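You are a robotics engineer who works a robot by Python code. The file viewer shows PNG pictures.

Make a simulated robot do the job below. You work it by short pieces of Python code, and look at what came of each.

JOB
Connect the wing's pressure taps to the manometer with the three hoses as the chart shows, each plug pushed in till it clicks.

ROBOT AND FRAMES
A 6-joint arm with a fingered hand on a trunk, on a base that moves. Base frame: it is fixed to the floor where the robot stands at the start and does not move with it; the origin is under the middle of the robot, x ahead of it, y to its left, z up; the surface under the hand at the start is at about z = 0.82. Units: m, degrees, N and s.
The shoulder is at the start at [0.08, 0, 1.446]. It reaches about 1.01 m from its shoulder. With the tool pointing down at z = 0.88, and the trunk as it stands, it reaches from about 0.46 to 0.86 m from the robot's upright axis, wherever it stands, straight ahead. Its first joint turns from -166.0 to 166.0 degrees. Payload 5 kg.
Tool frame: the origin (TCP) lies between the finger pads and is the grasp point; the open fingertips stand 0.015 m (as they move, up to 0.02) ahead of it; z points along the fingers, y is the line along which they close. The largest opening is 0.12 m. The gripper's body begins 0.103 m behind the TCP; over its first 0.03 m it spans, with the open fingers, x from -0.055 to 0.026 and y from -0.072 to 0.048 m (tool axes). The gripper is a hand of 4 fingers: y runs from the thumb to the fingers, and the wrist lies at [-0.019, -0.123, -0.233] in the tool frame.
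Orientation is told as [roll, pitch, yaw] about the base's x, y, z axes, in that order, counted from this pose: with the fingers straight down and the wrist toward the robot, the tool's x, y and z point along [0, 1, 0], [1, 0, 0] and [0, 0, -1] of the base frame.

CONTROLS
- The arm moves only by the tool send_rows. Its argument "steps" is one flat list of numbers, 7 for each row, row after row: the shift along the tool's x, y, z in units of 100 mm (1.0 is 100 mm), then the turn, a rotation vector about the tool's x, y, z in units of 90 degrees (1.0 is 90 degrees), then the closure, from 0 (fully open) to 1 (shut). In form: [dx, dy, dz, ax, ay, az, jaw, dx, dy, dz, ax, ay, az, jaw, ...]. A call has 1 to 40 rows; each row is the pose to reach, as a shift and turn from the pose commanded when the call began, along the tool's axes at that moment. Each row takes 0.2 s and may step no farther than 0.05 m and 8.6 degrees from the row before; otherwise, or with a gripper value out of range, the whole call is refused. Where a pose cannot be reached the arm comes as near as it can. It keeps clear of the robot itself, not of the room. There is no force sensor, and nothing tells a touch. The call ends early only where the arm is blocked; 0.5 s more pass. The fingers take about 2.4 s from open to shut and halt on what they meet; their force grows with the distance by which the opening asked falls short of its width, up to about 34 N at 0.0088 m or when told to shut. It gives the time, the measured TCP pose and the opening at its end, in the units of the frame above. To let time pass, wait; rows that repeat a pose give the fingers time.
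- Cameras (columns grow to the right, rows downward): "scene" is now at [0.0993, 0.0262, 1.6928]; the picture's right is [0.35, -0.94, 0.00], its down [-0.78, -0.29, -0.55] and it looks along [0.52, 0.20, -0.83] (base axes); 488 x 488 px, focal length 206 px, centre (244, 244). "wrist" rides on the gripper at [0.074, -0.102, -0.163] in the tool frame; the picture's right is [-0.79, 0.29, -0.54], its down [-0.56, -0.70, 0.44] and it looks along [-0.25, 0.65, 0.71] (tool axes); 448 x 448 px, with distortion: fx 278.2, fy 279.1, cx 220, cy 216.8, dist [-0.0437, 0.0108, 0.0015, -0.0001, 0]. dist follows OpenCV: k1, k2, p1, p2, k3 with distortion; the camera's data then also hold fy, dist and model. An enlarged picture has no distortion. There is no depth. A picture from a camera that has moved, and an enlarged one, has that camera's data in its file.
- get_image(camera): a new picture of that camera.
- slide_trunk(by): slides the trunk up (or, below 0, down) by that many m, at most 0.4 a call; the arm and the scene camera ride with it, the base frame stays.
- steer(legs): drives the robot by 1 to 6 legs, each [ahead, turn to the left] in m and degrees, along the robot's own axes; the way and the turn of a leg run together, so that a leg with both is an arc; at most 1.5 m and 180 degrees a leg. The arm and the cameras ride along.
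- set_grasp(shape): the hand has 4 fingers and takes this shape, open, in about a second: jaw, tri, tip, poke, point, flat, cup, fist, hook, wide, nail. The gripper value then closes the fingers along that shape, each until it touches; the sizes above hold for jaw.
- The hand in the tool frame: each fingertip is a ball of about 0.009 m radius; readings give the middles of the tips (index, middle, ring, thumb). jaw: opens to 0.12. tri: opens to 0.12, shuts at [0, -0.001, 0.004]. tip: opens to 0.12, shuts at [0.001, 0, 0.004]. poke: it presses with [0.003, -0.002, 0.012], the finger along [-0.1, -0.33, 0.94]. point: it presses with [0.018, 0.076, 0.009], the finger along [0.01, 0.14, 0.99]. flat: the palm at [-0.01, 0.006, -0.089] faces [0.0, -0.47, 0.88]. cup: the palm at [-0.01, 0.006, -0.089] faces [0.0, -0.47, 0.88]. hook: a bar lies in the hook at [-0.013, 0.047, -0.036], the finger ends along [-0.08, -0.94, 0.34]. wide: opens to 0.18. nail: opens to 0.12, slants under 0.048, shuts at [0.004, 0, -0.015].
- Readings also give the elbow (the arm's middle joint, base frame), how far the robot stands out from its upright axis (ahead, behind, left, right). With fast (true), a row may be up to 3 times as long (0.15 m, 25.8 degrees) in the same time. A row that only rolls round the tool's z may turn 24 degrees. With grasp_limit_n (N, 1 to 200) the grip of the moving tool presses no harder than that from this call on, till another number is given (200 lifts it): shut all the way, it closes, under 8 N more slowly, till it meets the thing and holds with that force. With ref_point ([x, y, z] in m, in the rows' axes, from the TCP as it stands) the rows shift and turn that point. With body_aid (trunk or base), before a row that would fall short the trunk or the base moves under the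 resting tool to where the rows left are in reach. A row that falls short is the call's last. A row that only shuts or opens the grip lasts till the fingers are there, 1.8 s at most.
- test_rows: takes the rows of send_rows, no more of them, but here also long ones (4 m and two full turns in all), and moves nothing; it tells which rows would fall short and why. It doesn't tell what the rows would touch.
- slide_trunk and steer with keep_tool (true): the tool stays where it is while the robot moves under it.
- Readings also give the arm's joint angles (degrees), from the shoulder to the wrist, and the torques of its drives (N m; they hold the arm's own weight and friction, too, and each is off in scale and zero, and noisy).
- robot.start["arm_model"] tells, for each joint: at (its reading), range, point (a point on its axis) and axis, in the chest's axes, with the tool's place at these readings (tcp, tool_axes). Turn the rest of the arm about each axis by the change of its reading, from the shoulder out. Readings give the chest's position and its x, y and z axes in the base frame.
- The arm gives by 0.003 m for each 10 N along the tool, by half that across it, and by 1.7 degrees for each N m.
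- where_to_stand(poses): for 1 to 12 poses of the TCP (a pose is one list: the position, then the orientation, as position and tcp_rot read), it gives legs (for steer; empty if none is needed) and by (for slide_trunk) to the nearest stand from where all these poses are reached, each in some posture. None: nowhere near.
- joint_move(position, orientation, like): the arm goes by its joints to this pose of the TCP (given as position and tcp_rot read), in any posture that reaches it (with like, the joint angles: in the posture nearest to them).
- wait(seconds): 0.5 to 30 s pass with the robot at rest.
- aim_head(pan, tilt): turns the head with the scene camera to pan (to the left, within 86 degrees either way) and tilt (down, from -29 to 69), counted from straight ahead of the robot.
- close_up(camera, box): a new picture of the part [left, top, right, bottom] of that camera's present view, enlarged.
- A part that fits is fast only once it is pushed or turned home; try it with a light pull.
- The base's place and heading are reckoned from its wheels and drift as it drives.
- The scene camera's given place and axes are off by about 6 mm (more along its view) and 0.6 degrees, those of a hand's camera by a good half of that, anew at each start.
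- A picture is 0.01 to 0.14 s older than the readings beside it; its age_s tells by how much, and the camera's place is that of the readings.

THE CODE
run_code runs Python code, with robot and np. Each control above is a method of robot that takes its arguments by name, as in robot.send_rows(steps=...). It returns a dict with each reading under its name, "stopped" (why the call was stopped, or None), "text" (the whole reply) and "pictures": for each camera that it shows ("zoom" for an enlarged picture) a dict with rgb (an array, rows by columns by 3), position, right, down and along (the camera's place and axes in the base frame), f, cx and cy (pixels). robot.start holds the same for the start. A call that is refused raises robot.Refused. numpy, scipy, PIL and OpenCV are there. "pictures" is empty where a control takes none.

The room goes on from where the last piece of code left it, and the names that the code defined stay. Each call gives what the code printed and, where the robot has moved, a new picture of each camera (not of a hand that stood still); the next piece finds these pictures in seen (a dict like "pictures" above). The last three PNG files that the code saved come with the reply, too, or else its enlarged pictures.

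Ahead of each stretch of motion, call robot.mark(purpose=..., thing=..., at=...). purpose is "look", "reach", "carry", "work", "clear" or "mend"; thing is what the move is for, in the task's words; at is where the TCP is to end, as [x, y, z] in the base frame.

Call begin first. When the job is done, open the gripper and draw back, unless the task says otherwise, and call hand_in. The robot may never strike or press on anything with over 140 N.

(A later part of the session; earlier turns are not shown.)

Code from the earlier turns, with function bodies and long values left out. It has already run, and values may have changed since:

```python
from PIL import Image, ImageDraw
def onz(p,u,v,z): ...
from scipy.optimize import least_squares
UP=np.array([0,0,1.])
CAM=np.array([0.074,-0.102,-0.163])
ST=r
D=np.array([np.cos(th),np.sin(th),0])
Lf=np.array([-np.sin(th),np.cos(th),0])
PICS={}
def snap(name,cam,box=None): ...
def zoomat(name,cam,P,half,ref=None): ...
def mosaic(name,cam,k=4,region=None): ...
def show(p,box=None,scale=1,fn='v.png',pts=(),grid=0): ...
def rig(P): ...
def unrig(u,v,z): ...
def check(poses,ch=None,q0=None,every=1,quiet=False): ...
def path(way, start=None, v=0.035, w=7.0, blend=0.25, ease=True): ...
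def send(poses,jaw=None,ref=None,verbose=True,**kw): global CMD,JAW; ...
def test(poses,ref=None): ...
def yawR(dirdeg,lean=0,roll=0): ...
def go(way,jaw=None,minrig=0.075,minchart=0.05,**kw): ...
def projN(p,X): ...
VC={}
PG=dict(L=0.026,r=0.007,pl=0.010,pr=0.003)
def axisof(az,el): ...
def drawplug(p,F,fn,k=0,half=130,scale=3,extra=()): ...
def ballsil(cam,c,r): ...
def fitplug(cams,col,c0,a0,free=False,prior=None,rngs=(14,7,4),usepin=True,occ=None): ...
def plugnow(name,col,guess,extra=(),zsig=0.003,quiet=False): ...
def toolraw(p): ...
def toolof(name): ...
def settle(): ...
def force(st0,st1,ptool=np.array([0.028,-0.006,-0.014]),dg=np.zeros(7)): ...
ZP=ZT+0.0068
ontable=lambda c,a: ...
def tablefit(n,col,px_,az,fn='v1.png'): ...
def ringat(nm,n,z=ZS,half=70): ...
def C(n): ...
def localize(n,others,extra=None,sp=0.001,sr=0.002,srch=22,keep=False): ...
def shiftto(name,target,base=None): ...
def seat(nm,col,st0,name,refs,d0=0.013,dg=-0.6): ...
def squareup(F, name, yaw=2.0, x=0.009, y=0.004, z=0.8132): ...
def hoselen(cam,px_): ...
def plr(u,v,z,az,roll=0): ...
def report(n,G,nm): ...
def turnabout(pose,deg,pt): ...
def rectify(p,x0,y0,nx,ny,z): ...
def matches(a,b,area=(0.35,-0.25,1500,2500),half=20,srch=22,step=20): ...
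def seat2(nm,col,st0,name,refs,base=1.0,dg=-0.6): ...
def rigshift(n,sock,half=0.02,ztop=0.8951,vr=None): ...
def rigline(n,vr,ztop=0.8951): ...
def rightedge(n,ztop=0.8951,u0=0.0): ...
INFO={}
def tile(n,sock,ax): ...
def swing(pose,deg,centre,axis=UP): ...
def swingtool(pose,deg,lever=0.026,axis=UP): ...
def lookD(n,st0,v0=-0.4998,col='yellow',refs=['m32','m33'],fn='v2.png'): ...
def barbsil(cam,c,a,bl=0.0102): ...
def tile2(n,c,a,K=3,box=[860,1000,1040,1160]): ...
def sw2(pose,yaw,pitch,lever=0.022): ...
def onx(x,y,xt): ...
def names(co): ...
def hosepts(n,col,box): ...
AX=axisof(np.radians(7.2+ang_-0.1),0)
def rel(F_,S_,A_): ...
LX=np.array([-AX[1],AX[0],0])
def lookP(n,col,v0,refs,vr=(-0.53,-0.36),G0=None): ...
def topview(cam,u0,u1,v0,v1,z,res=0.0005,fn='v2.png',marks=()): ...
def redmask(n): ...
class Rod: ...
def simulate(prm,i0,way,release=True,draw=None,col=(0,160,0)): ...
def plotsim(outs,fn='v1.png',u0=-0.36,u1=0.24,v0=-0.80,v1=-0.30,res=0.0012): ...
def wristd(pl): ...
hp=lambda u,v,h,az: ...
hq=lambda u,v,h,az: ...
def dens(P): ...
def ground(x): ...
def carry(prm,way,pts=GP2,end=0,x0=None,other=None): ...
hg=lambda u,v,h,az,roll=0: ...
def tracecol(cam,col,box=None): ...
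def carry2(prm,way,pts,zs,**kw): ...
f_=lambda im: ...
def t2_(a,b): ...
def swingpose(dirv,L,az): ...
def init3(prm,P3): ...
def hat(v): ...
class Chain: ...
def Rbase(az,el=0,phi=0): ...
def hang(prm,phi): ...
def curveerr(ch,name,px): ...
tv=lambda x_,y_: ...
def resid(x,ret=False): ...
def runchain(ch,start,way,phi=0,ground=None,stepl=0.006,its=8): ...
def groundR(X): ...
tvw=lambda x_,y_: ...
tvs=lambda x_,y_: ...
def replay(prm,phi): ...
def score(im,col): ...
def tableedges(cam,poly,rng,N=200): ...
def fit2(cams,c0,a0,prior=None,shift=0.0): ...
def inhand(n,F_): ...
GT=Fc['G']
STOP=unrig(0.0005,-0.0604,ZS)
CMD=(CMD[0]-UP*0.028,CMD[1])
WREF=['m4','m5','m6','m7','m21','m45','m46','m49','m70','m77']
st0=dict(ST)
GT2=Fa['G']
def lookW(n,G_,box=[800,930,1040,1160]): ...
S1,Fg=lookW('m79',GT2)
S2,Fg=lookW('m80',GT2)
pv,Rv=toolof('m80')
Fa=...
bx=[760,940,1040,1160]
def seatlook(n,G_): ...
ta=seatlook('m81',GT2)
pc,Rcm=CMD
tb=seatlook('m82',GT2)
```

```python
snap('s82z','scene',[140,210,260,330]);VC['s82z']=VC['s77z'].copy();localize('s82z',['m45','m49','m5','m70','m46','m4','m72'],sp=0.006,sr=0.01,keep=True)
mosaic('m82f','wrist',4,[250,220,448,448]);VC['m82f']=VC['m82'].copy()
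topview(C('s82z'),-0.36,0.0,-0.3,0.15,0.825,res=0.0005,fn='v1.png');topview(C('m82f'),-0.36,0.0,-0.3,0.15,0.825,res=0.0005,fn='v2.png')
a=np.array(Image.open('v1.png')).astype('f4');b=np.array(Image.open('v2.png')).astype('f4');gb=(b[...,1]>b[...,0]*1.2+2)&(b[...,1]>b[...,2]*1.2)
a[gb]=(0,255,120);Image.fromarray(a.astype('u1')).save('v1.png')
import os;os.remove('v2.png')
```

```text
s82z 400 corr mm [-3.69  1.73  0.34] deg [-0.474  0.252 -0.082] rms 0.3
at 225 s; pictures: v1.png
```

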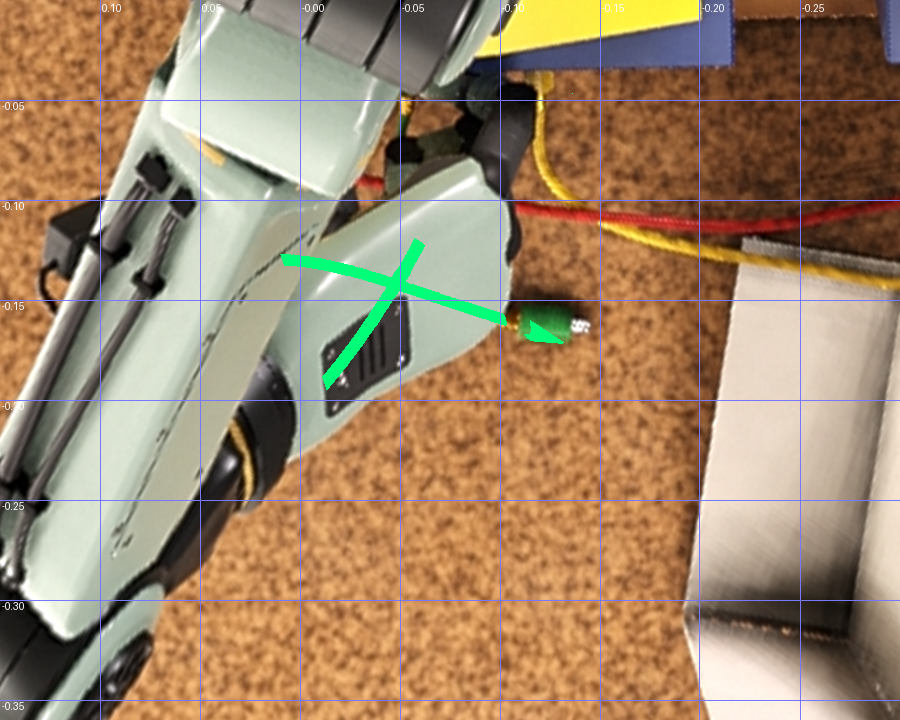

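```python
pc,Rcm=CMD
p1=pc+AX*0.004
robot.mark(purpose='clear',thing='green plug in the TOP tap',at=[float(x) for x in p1+UP*0.055-AX*0.008])
send([(p1,Rcm),(p1,Rcm)],[1.0,0.84],ref=CMD)
Rg=yawR(7.2-92);Pg=unrig(-0.160,-0.123,0.8145)-Rg@np.array([0.009,0.003,0])
robot.mark(purpose='reach',thing='second green plug',at=[float(x) for x in Pg])
go([(p1+UP*0.028-AX*0.003,Rcm),(p1+UP*0.055-AX*0.010,Rcm),(unrig(-0.09,-0.08,0.91),yawR(7.2-45)),(Pg+UP*0.068+Lf*0.003,Rg)],start=CMD,ref=CMD,v=0.025,w=7)
settle();mosaic('m83','wrist',4,[0,0,448,448]);localize('m83',['m45','m46','m49','m70','m72','m77','m5'],sp=0.002,sr=0.004)
show(PICS['m83'],None,0.55,'v1.png',grid=100)
snap('s83z','scene',[140,200,280,340]);Image.fromarray(PICS['s83z']['rgb']).resize((900,900),Image.BICUBIC).save('v2.png')
```

```text
t 226.2 stopped None pos [0.7104 0.5201 0.8481] rot [8.9, 6.1, -80.6] err mm [-2.5  1.8 -1. ] deg [-0.1  -0.16  0.28] gap 0.0215 chest z 1.4701
  q [-1.8, 38.3, 0.0, 43.6, 24.4, -102.9, -112.5] tau [-0.79, 26.23, 0.33, 6.54, 1.22, -0.71, 0.0] tips [0.0046, 0.0186, -0.0148] [0.0026, -0.0199, -0.0155] {"joints allow a turn about the tool's z of": [230.0, -10.0]}
{'err': np.float64(0.0), 'arm_rig': np.float64(0.151), 'arm_chart': np.float64(0.178), 'cam_chart': np.float64(0.115), 'cam_rig': np.float64(0.106), 'hand_chart': np.float64(0.068)} q end [-12.  21.   0.  77.   8. -62. -13.] elbow 48.0 79.0 J5 111.0 J6 111.0
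t 230.3 stopped None pos [0.5793 0.4557 0.8797] rot [0.3, -0.1, -174.5] err mm [-3.1  1.5 -2.8] deg [-0.31  0.07  0.3 ] gap 0.0207 chest z 1.4701
  q [-12.2, 21.6, 0.0, 76.4, 8.9, -61.9, -14.2] tau [0.27, 24.19, 0.78, 8.9, 0.64, 0.78, -0.12] tips [0.0046, 0.0186, -0.0148] [0.0026, -0.0199, -0.0155] {"joints allow a turn about the tool's z of": [100.0, -70.0]}
m83 400 corr mm [-0.02 -0.27 -0.3 ] deg [ 0.098  0.049 -0.032] rms 0.62
at 230 s; pictures: scene, wrist, v1.png, v2.png
```

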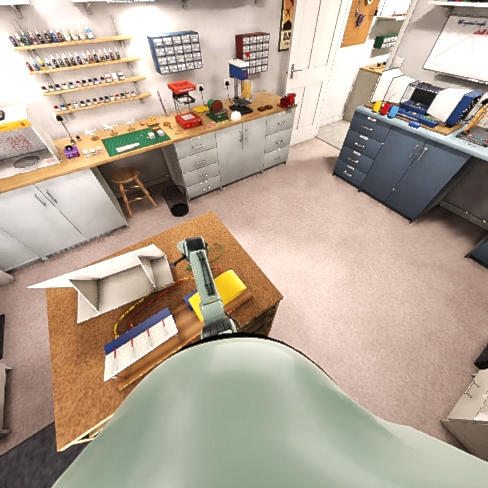

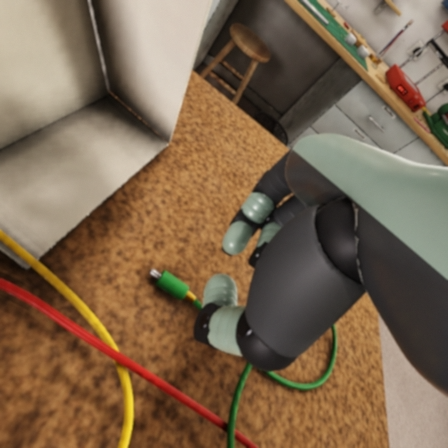

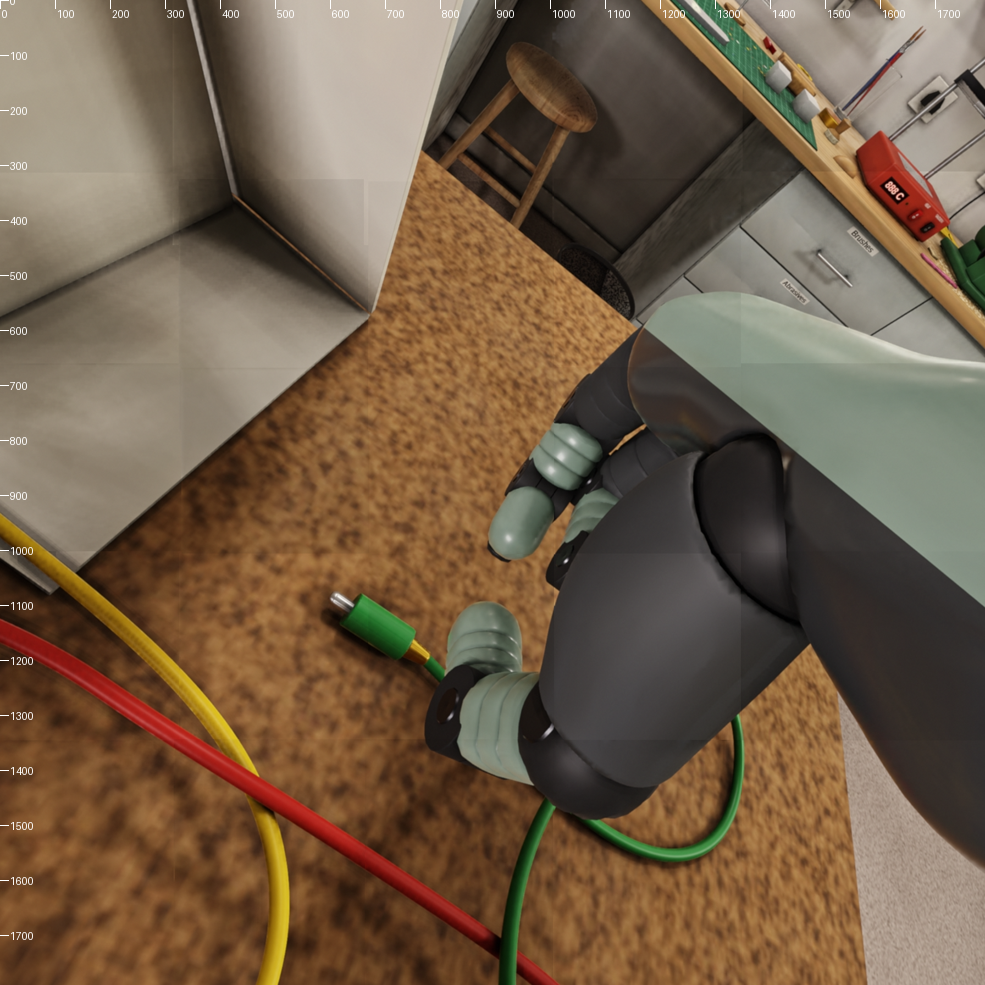

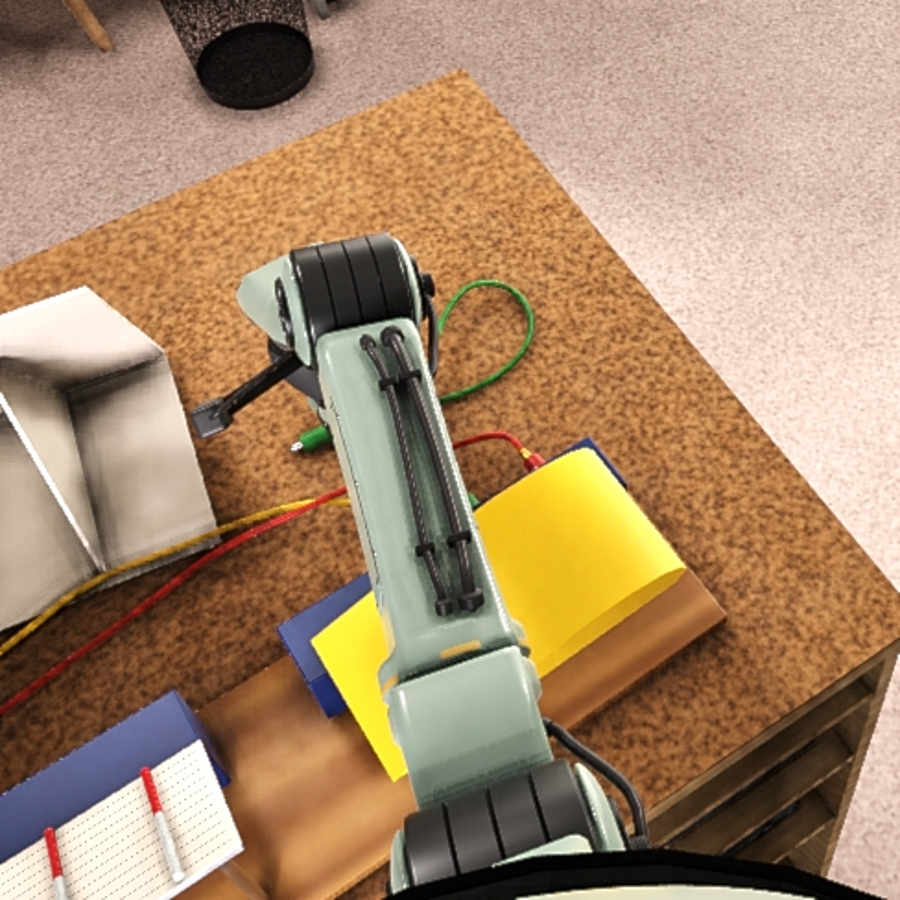

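```python
cam=C('m83');F=fit2([cam],onz(cam,688,1138,ZP),axisof(np.radians(7.2-97),0),prior=ontable);F=fit2([cam],F['c'],F['a'],prior=ontable);inhand('m83',F);print(rig(F['c'])*1000,np.degrees(np.arctan2(F['a']@Lf,F['a']@D)))
drawplug(cam,F,'v2.png',half=120)
tg=squareup(F,'m83',yaw=2.0,x=0.0095,y=0.003,z=0.8135)
print([(nm,(rig(tg[0]+tg[1]@np.array(t))*1000).round(0).tolist()) for nm,t in [('thIP',(0.003,-0.051,-0.03)),('thMCP',(0.003,-0.06,-0.07)),('PIP',(0.005,0.057,-0.048)),('ring',(-0.033,0,-0.07)),('cam',CAM)]])
ok=F['n'][0][0]>60 and F['med']<0.6 and abs(rig(F['c'])[0]+0.16)<0.015
if ok:
    go([(tg[0]+UP*0.03,tg[1]),tg],jaw=[0.80,0.78,0.78,0.78,0.78,0.78,0.78,0.78,0.78,0.78][:len(path([(tg[0]+UP*0.03,tg[1]),tg],start=CMD,v=0.015,w=3))],start=CMD,ref=CMD,v=0.015,w=3)
    settle();mosaic('m84','wrist',4,[30,100,330,448]);localize('m84',['m45','m46','m49','m72','m83'],sp=0.002,sr=0.004)
    F1=fit2([C('m84')],F['c'],F['a'],prior=ontable);inhand('m84',F1);print(toolof('m84')[0]);drawplug(C('m84'),F1,'v1.png',half=150)
```

```text
tool mm [14.4 -0.4 52.7] yaw/pitch [ 2.8 -0.4] [(83, 27)] 0.14 bias px [-0.14  0.  ] shift [0. 0. 0.] sd [0.2 0.2 0.2] [0.7 1.1]
[-159.2338 -123.1269  827.8097] -94.39737557730462
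[('thIP', [-103.0, -122.0, 846.0]), ('thMCP', [-94.0, -122.0, 886.0]), ('PIP', [-211.0, -119.0, 863.0]), ('ring', [-152.0, -84.0, 886.0]), ('cam', [-56.0, -196.0, 979.0])]
{'err': np.float64(0.0), 'arm_rig': np.float64(0.117), 'arm_chart': np.float64(0.172), 'cam_chart': np.float64(0.117), 'cam_rig': np.float64(0.087), 'hand_chart': np.float64(0.068)} q end [-13.  21.   0.  66.   8. -51. -14.] elbow 66.0 77.0 J5 61.0 J6 14.0
t 231.9 stopped None pos [0.5846 0.4512 0.8152] rot [0.1, 0.5, -175.6] err mm [-1.6  1.8 -0.3] deg [-0.26 -0.36  0.  ] gap 0.0256 chest z 1.4701
  q [-13.1, 21.8, 0.0, 65.2, 8.2, -51.1, -13.9] tau [-0.26, 22.92, 0.85, 8.32, 0.42, 0.88, -0.09] tips [0.0048, 0.0223, -0.0146] [0.0036, -0.0227, -0.0152] {"joints allow a turn about the tool's z of": [90.0, -50.0]}
m84 400 corr mm [-0.39 -0.69 -0.49] deg [ 0.104 -0.04   0.008] rms 0.49
tool mm [  8.8   3.3 -13.8] yaw/pitch [ 2.6 -0.8] [(42, 3)] 0.3 bias px [-0.1  0. ] shift [0. 0. 0.] sd [0.3 0.2 0.2] [1.4 1.1]
[0.5841 0.4512 0.8141]
at 232 s; pictures: scene, wrist, v2.png, v1.png
```

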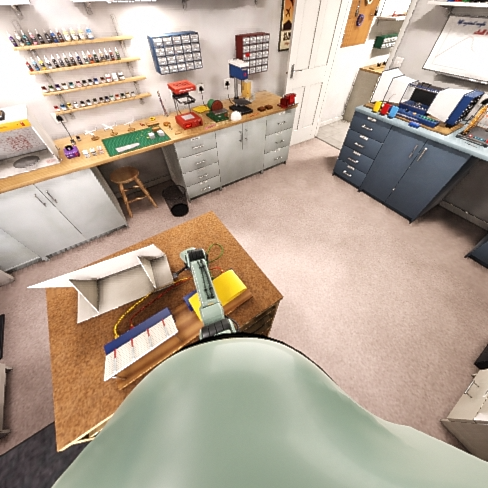

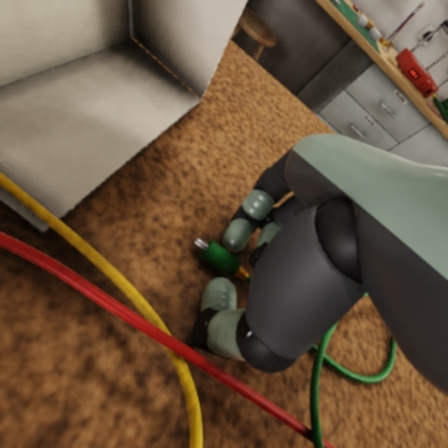

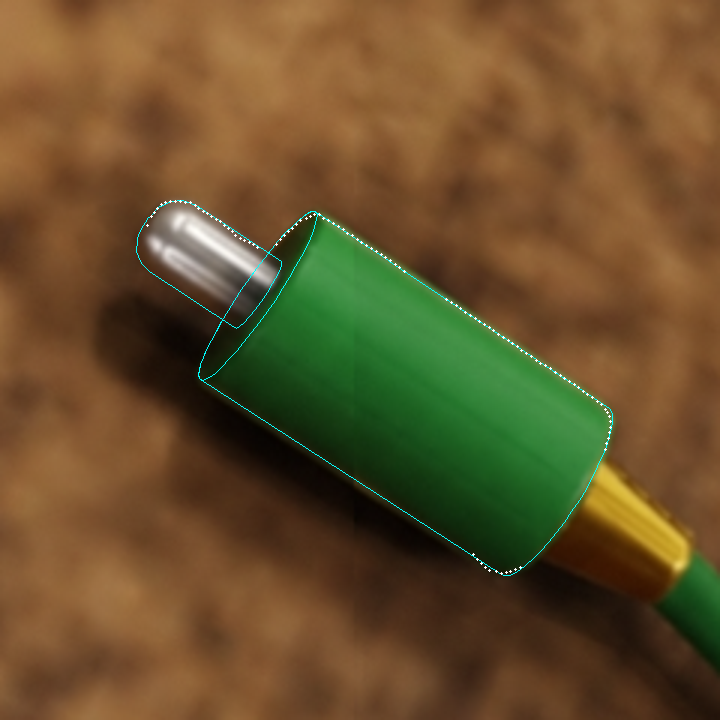

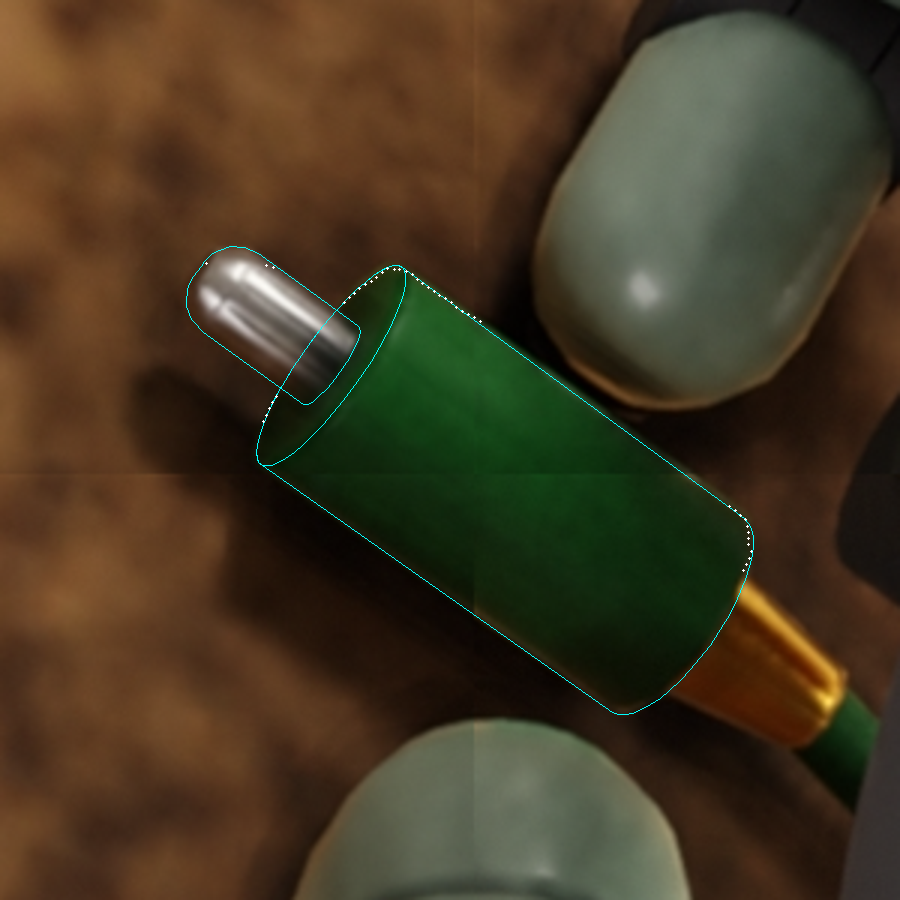

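```python
pc,Rcm=CMD
t1=(pc+Rcm@np.array([-0.0005,0.0,0.0009]),Rcm)
send([t1,t1],[0.80,1.0],ref=CMD,grasp_limit_n=5)
send([t1,t1],[1.0,1.0],ref=CMD,grasp_limit_n=24)
settle();mosaic('m85','wrist',4,[130,190,300,340]);VC['m85']=VC['m84'].copy();pv,Rv=toolof('m85')
F2=plugnow('m85','green',(np.array([0.009,-0.002,-0.014]),axisof(np.radians(-8),0)));drawplug(C('m85'),F2,'v1.png',half=150)
WA=[hg(-0.135,-0.122,0.09,-84),hg(-0.08,-0.16,0.115,-55),hg(-0.05,-0.25,0.10,-22),hg(-0.04,-0.32,0.068,-2)]
ps=path([(t1[0]+UP*0.03,Rcm)]+WA,start=CMD,v=0.025,w=5.5);W,Q=check(ps);print(test(ps,CMD))
```

```text
t 233.6 stopped None pos [0.5841 0.4491 0.8138] rot [0.0, 0.5, -175.6] err mm [-2.1 -0.8 -0.8] deg [-0.16 -0.35  0.  ] gap 0.0083 chest z 1.4701
  q [-13.1, 21.8, 0.0, 65.0, 8.2, -50.9, -13.9] tau [-0.8, 22.04, 0.13, 8.26, 0.25, 0.56, -0.03] tips [0.0057, 0.0119, -0.0153] [0.0024, -0.0169, -0.0171] {"joints allow a turn about the tool's z of": [90.0, -50.0]}
t 234.5 stopped None pos [0.5842 0.4493 0.8142] rot [0.0, 0.5, -175.6] err mm [-2.  -0.6 -0.4] deg [-0.16 -0.35  0.  ] gap 0.0057 chest z 1.4701
  q [-13.1, 21.8, 0.0, 65.1, 8.2, -51.0, -13.9] tau [-0.85, 21.6, 0.47, 8.3, 0.38, 0.66, -0.01] tips [0.007, 0.01, -0.0157] [0.0024, -0.0153, -0.0169] {"joints allow a turn about the tool's z of": [90.0, -50.0]}
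plug rig mm [-153.9 -123.8  827.6] az/el [-85.    0.2] | tool mm [  9.8  -2.2 -13.8] yaw/pitch [-7.6 -0.3] [(88, 19)] 0.47 [25.69  7.04  9.3   2.72]
{'err': np.float64(0.0), 'arm_rig': np.float64(0.124), 'arm_chart': np.float64(0.103), 'cam_chart': np.float64(0.133), 'cam_rig': np.float64(0.092), 'hand_chart': np.float64(0.047)} q end [-24.  24.   0.  72.  37. -95. -87.] elbow 68.0 89.0 J5 95.0 J6 87.0
every row is in reach
at 234 s; pictures: scene, wrist, v1.png
```

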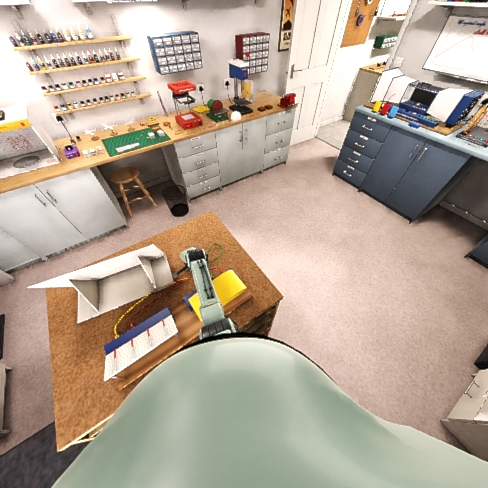

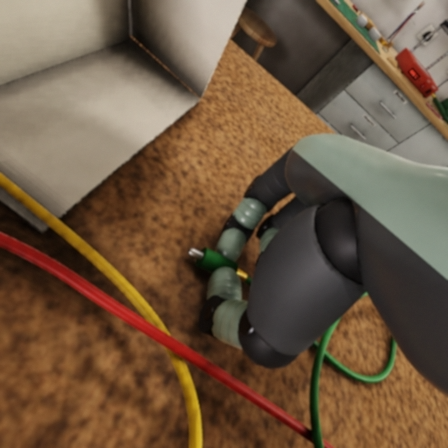

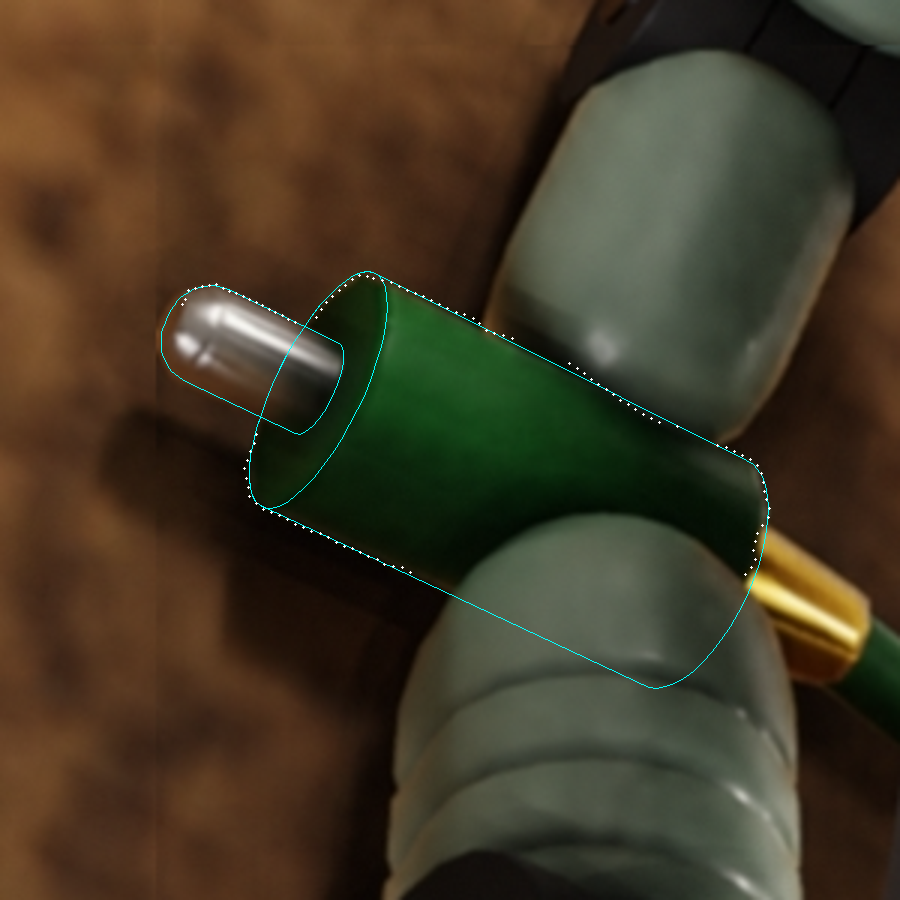

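```python
for p,R in ps: print((rig(p)*1000).round(0), round(np.degrees(np.arctan2(R[:,0]@Lf,R[:,0]@D)),1))
s=snap('s86','scene');Image.fromarray(s['rgb']).resize((976,976),Image.BICUBIC).save('a.png')
w=snap('w86','wrist');Image.fromarray(w['rgb']).resize((896,896),Image.BICUBIC).save('b.png')
```

```text
[-153. -116.  825.] -92.8
[-153. -116.  845.] -92.4
[-145. -115.  869.] -88.7
[-137. -113.  892.] -84.7
[-128. -119.  901.] -79.6
[-119. -126.  905.] -74.2
[-109. -134.  910.] -68.7
[-100. -141.  915.] -63.3
[ -90. -149.  920.] -57.8
[ -83. -160.  921.] -52.4
[ -79. -176.  918.] -46.9
[ -74. -191.  916.] -41.5
[ -70. -207.  913.] -36.0
[ -65. -222.  911.] -30.6
[ -61. -238.  908.] -25.1
[ -57. -255.  903.] -19.7
[ -55. -275.  895.] -14.3
[ -52. -295.  886.] -8.8
[ -50. -312.  878.] -4.2
[ -49. -320.  875.] -2.0
at 234 s; pictures: a.png, b.png
```

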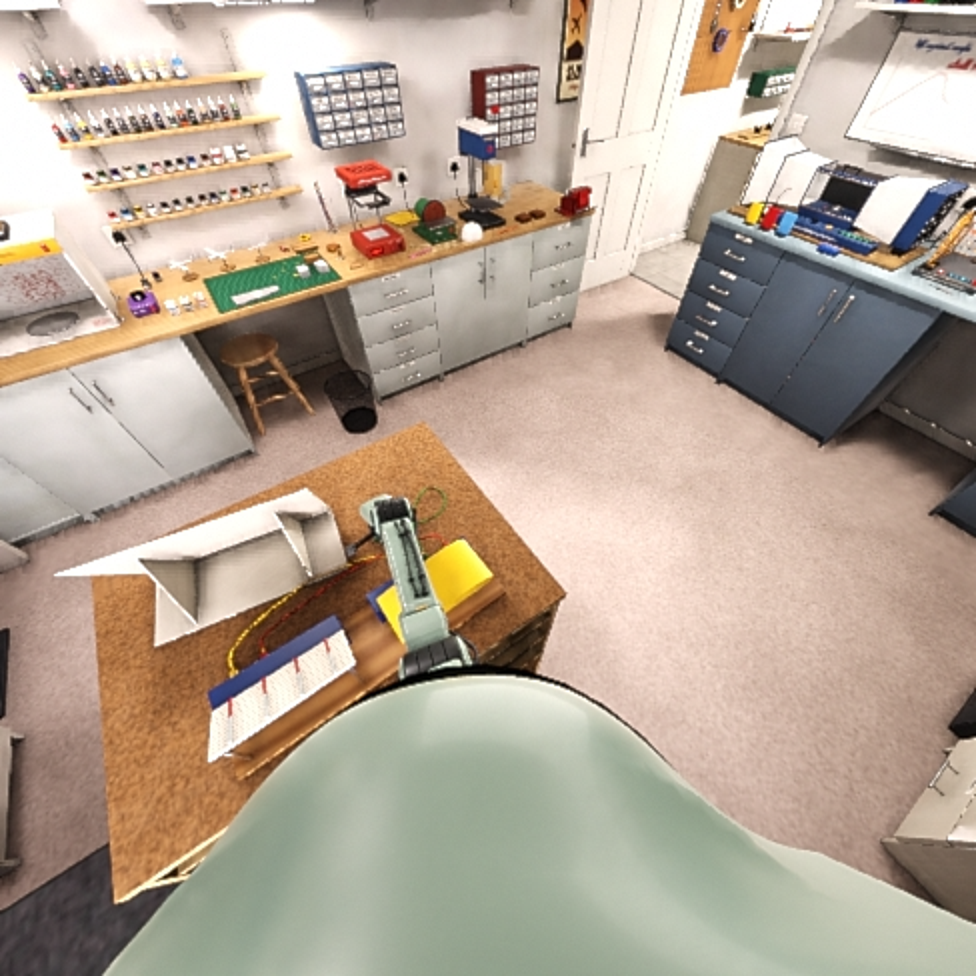

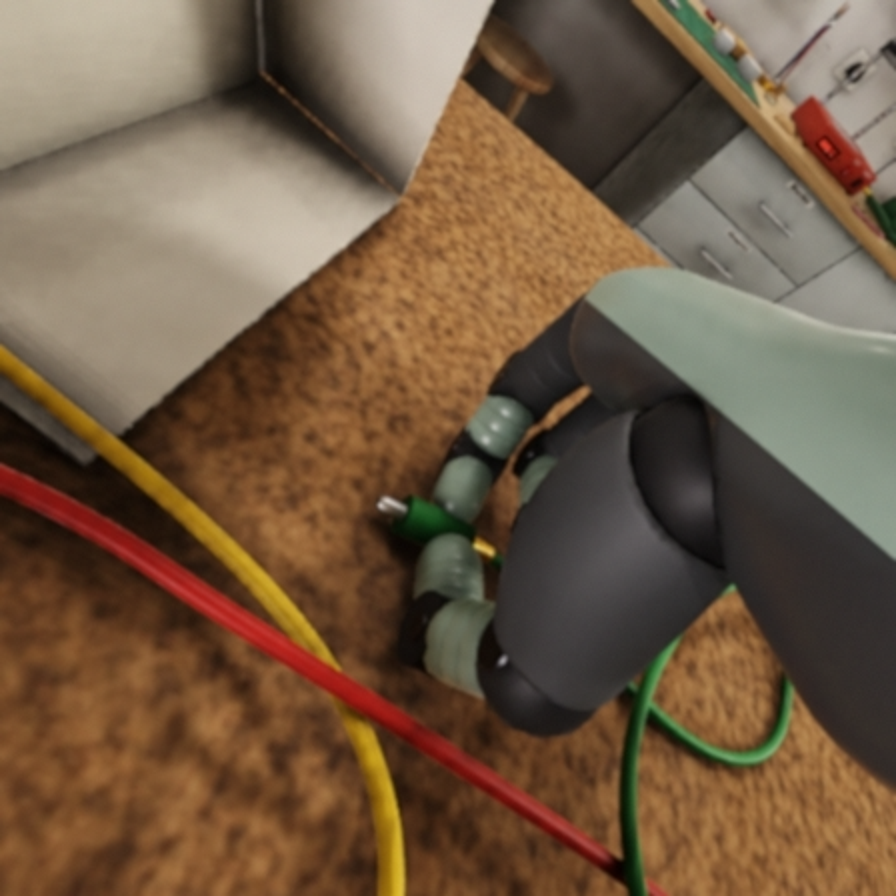

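```python
robot.mark(purpose='carry',thing='second green plug to manometer port A',at=[float(x) for x in ps[-1][0]])
PS_all=list(ps)
p1=path([PS_all[1],PS_all[3],PS_all[8],PS_all[12]],start=CMD)
print(len(p1),test(p1,CMD));check(p1,every=2)
send(p1,ref=CMD)
settle()
s=zoomat('s87z','scene',unrig(-0.10,-0.12,0.85),60);localize_ok=None
Image.fromarray(s['rgb']).resize((900,900),Image.BICUBIC).save('a.png')
w=snap('w87','wrist');Image.fromarray(w['rgb']).resize((896,896),Image.BICUBIC).save('b.png')
```

```text
11 every row is in reach
{'err': np.float64(0.0), 'arm_rig': np.float64(0.127), 'arm_chart': np.float64(0.174), 'cam_chart': np.float64(0.14), 'cam_rig': np.float64(0.094), 'hand_chart': np.float64(0.047)} q end [-12.  19.   0.  86.  34. -90. -64.] elbow 69.0 89.0 J5 90.0 J6 64.0
t 237.3 stopped None pos [0.678  0.3706 0.9127] rot [0.3, -0.4, -118.6] err mm [-2.6  0.3 -0.7] deg [-0.49 -0.07  0.24] gap 0.0057 chest z 1.4701
  q [-11.7, 19.2, 0.0, 85.3, 34.7, -89.6, -64.5] tau [0.41, 20.67, 0.25, 8.03, 1.75, 0.36, -0.03] tips [0.007, 0.01, -0.0157] [0.0036, -0.0155, -0.0169] {"joints allow a turn about the tool's z of": [160.0, -110.0]}
at 237 s; pictures: scene, wrist, a.png, b.png
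```

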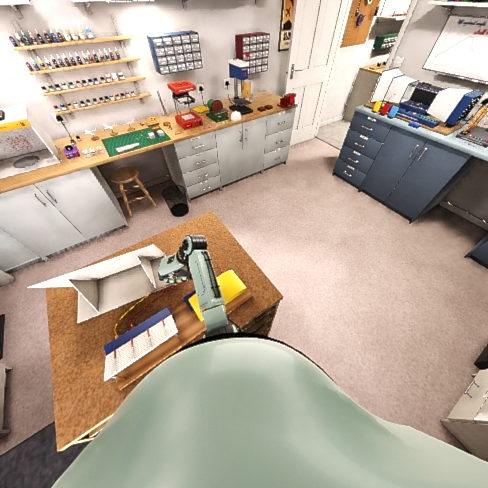

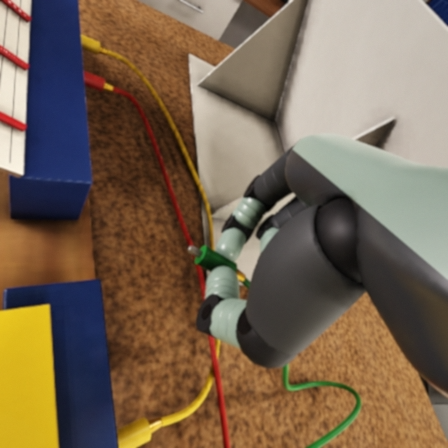

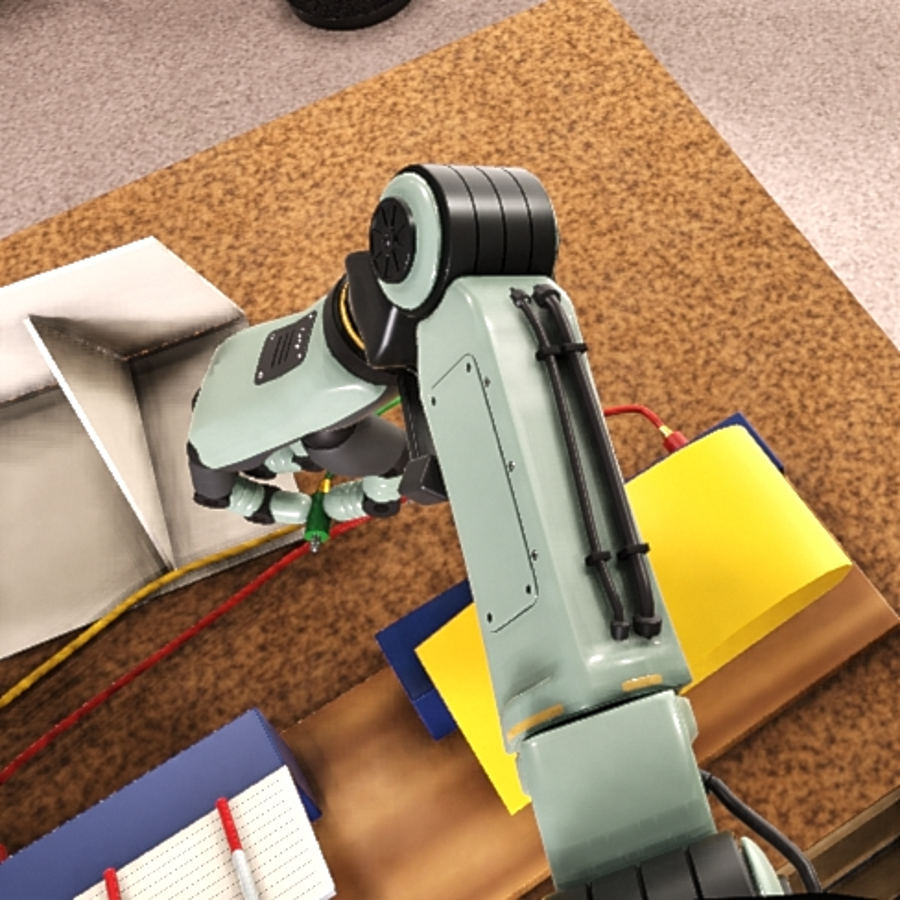

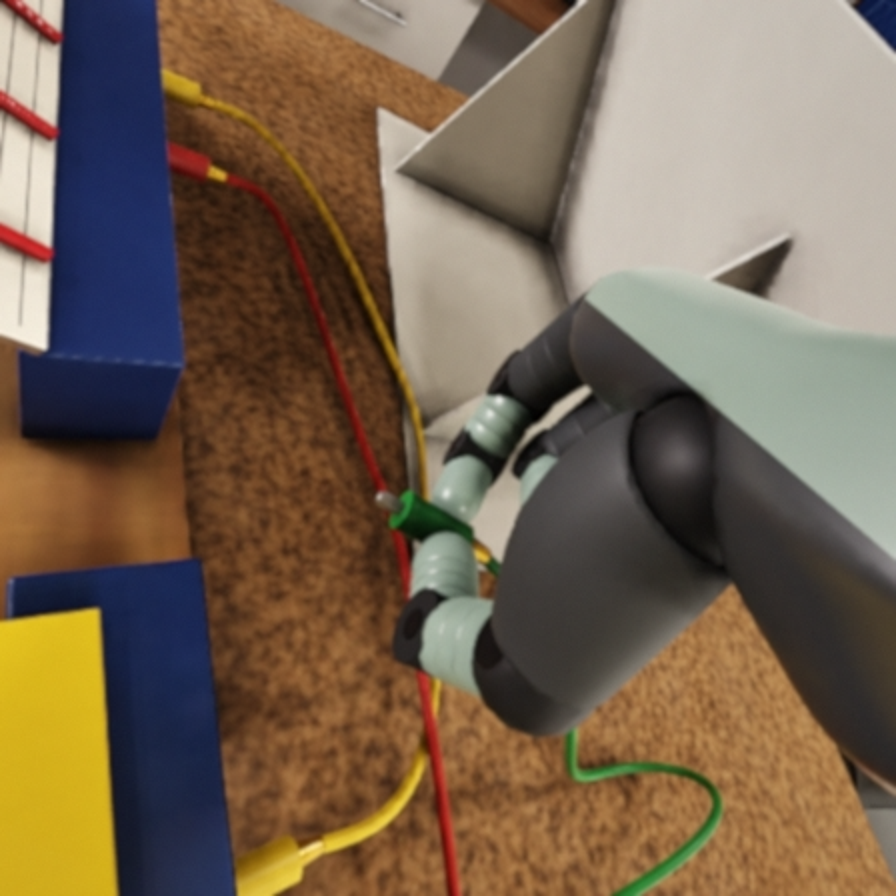

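```python
mosaic('m87','wrist',4,[0,0,448,448]);
localize('m87',['m5','m31','m32','m33','m44','m53','m54','m45','m70'])
p,R=toolof('m87');print(rig(p))
Gp=F2['G'] if 'G' in F2 else None;print(Gp)
c0=p+R@Gp[0];a0=R@Gp[1]
sz=zoomat('s87p','scene',c0,41);VC['s87p']=VC['s82z'].copy()
try: localize('s87p',['m5','m31','m32','m33','m44','m53','m54','m45','m70'],sp=0.006,sr=0.01,keep=True)
except Exception as e: print('loc',e)
F3=fit2([C('m87'),C('s87p')],c0,a0,shift=0.0006);inhand('m87',F3)
drawplug(C('m87'),F3,'a.png',0);drawplug(C('s87p'),F3,'b.png',1,half=80,scale=5)
show(PICS['m87'],scale=0.55,fn='c.png')
```

```text
m87 400 corr mm [-0.82 -0.68 -0.27] deg [0.043 0.001 0.063] rms 0.61
[-0.0722 -0.2062  0.9121]
(array([ 0.0098, -0.0022, -0.0138]), array([ 0.9911, -0.1329, -0.0052]))
s87p 400 corr mm [-1.51  0.08 -1.64] deg [-0.415  0.415 -0.136] rms 0.31
tool mm [-2.6  7.6 12. ] yaw/pitch [-4.1 -0.2] [(0, 0), (35, 27)] 0.2 bias px [-0.    0.06] shift [-0.  0.  0.] sd [36.8  5.5 57.2] [ 5.5 10.5]
at 237 s; pictures: a.png, b.png, c.png
```

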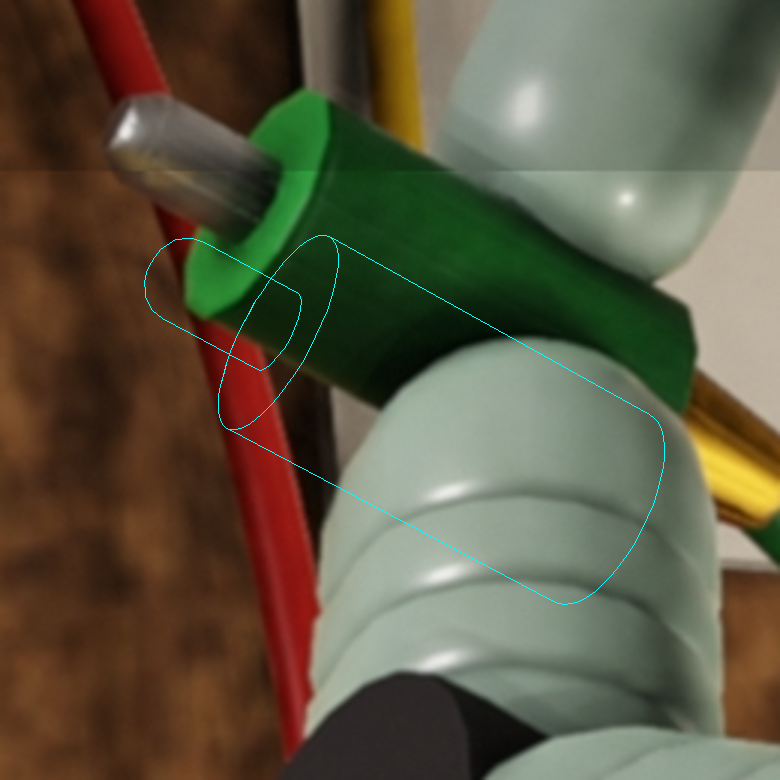

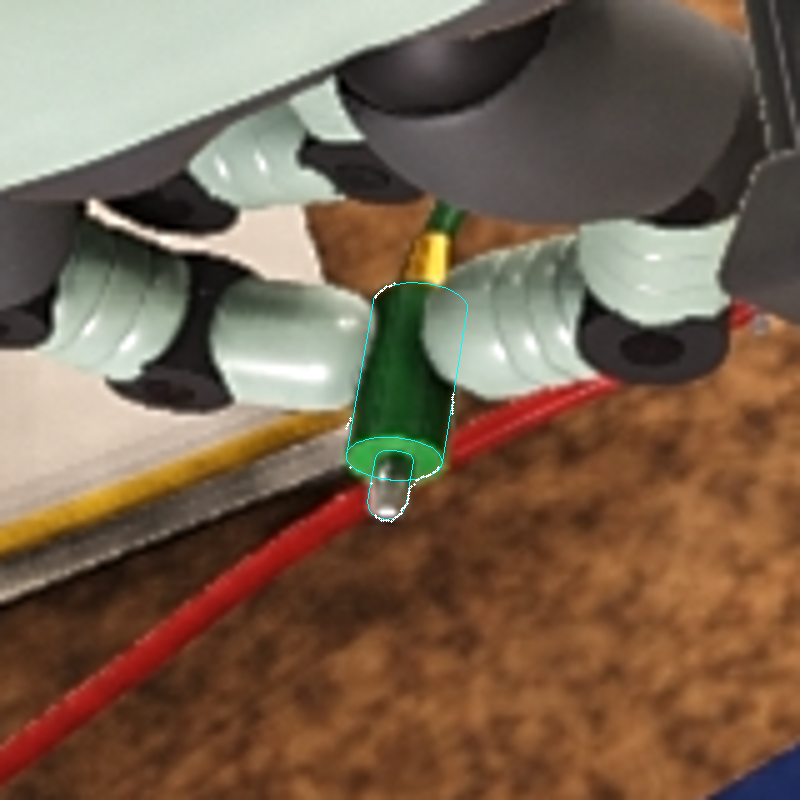

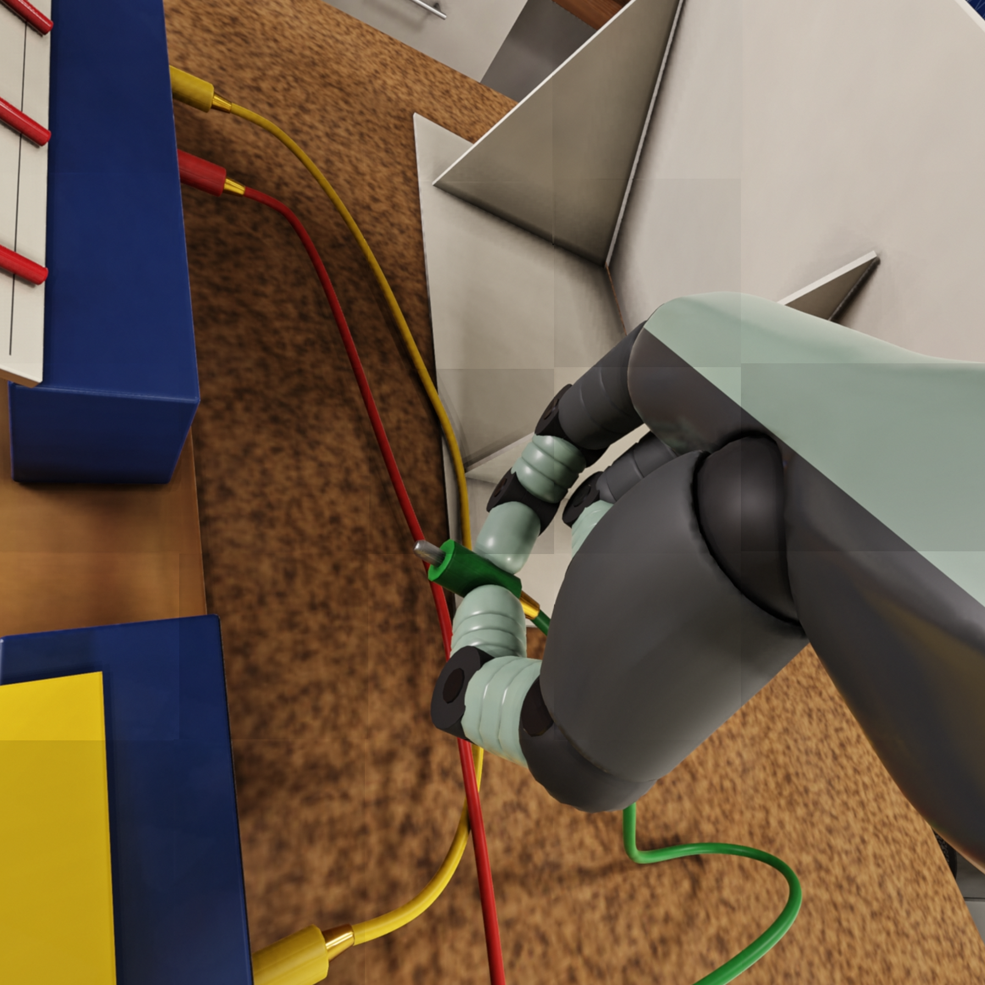

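```python
print(PG)
def cropbox(p,F,half):
    c=projN(p,F['c']+F['a']*0.004)[0];return np.array([int(c[0]-half),int(c[1]-half)])
b0=cropbox(C('m87'),F3,130);b1=cropbox(C('s87p'),F3,80)
W_=lambda x,y:b0+(np.array([x,y])+.5)/3-.5
S_=lambda x,y:b1+(np.array([x,y])+.5)/5-.5
obs=[(C('m87'),0.0217,W_(128,137)),(C('m87'),PG['L']/2,W_(258,204)),(C('s87p'),0.0217,S_(388,505)),(C('s87p'),PG['L']/2,S_(394,458)),(C('m87'),-PG['L']/2-0.0115,W_(770,500)),(C('s87p'),-PG['L']/2-0.0115,S_(435,238))]
def f(x):
    a=axisof(x[3],x[4]);return np.concatenate([(projN(cm,x[:3]+a*s)[0]-q)*(1 if i<4 else 0.1) for i,(cm,s,q) in enumerate(obs)])
s=least_squares(f,[*c0,np.arctan2(a0[1],a0[0]),0],x_scale=[1e-3]*3+[0.02]*2);print(s.fun.round(1))
c1,a1=s.x[:3],axisof(*s.x[3:]);print((R.T@(c1-p)*1000).round(1),np.degrees([np.arctan2((R.T@a1)[1],(R.T@a1)[0]),np.arcsin((R.T@a1)[2])]))
F3=fit2([C('m87'),C('s87p')],c1,a1,shift=0.0006);inhand('m87',F3)
drawplug(C('m87'),F3,'a.png',0);drawplug(C('s87p'),F3,'b.png',1,half=80,scale=5)
```

```text
{'L': 0.0257, 'r': 0.007, 'pl': 0.0093, 'pr': 0.0027}
[-0.1 -0.5  0.3  0.5  0.2  0.9  0.2 -0.2 -0.4 -1.  -0.3  0.1]
[ 10.7  -1.4 -13. ] [-8.8656 -5.9737]
tool mm [ 10.5  -1.9 -13.4] yaw/pitch [-5.9 -4.4] [(7, 17), (36, 25)] 0.3 bias px [ 0.04 -0.05] shift [ 0.1 -0.  -0.1] sd [1.3 1.  2.1] [4.  3.4]
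at 237 s; pictures: a.png, b.png
```

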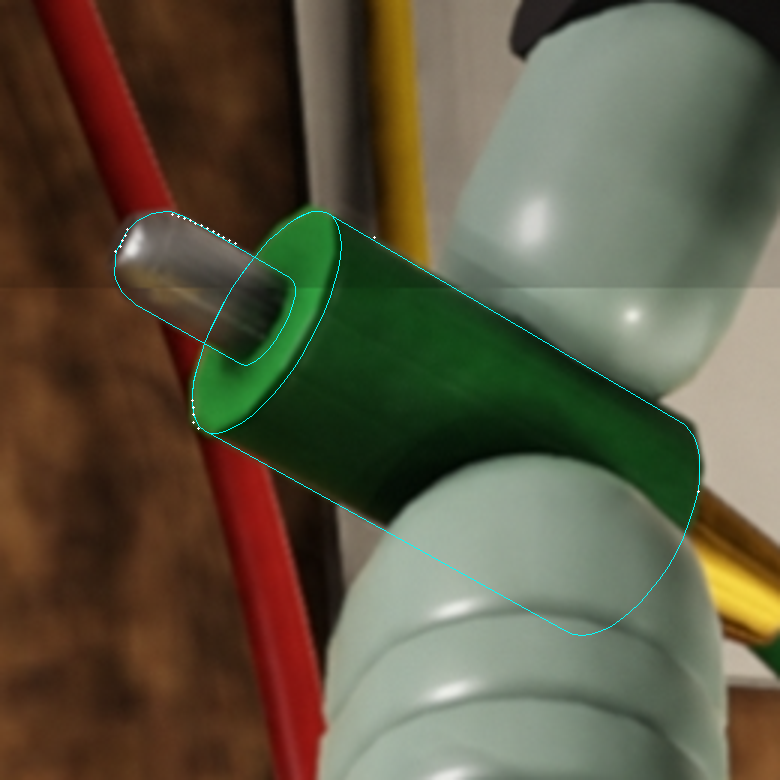

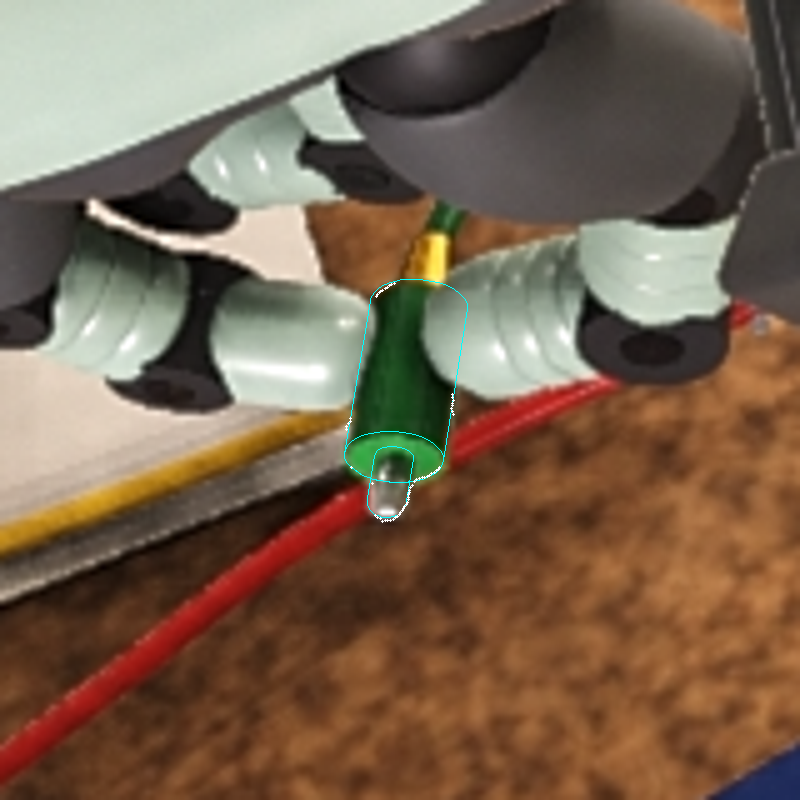

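```python
tips=np.array(PICS['m87']['st']['fingertips'])
F4=fitplug([C('m87'),C('s87p')],'green',F3['c'],F3['a'],rngs=(5,4,3),occ=[[ballsil(C('m87'),p+R@tips[3],0.0122)],[ballsil(C('s87p'),p+R@tips[3],0.0122),ballsil(C('s87p'),p+R@tips[0],0.0105)]])
c_,a_=R.T@(F4['c']-p),R.T@F4['a'];print((c_*1000).round(1),np.degrees([np.arctan2(a_[1],a_[0]),np.arcsin(a_[2])]).round(1),F4['n'],F4['med'])
drawplug(C('m87'),F4,'a.png',0);drawplug(C('s87p'),F4,'b.png',1,half=80,scale=5)
k=rigline('m87',np.linspace(-0.50,-0.30,60));print('line',np.polyval(k,-0.32)-0.0011,np.polyval(k,-0.44)-0.0011,-np.degrees(k[0]))
print(INFO)
```

```text
[ 11.1  -2.5 -14.3] [-5.  -2.8] [(100, 24), (67, 35)] 0.45466339190216026
line 0.0056707997920838775 0.008667840130229637 1.4309813533851101
{'m33': (np.float64(0.0010057188285377205), np.float64(0.19657925206758772), np.float64(-0.5340928869398711)), 'm34': (np.float64(0.0027725287709068577), np.float64(0.29124988263253254), np.float64(-0.5340635408674749)), 'm35': (np.float64(0.006888968492592939), np.float64(0.8164605214144721), np.float64(-0.5343781240538904)), 'm36': (np.float64(0.006875255512085645), np.float64(0.8298733470665008), np.float64(-0.5343810502785107)), 'm37': (np.float64(0.010649159285549763), np.float64(1.2851129293960053), np.float64(-0.5345803681484739)), 'm38': (np.float64(0.010735550017488627), np.float64(1.2395965612242867), np.float64(-0.534470438017372)), 'm39': (np.float64(0.010477091550137443), np.float64(1.2418308388628856), np.float64(-0.534570925461137)), 'm40': (np.float64(0.01060406700275304), np.float64(1.251821997636255), np.float64(-0.5346231051938456)), 'm41': (np.float64(0.011577509778357226), np.float64(1.3443301360041084), np.float64(-0.5345432873388382)), 'm42': (np.float64(0.011460221931815572), np.float64(1.3385216424463415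), np.float64(-0.5345920201221236)), 'm55': (np.float64(0.011431127056657593), np.float64(1.3314661742380023), np.float64(-0.5343404808577423)), 'm56': (np.float64(0.011644000531665458), np.float64(1.3436686504015378), np.float64(-0.5344931430250667)), 'm57': (np.float64(0.011626665328158996), np.float64(1.3419784767639766), np.float64(-0.5342927742863804)), 'm58': (np.float64(0.011607252318307636), np.float64(1.3256788844754548), np.float64(-0.5344392182669783))}
at 237 s; pictures: a.png, b.png
```

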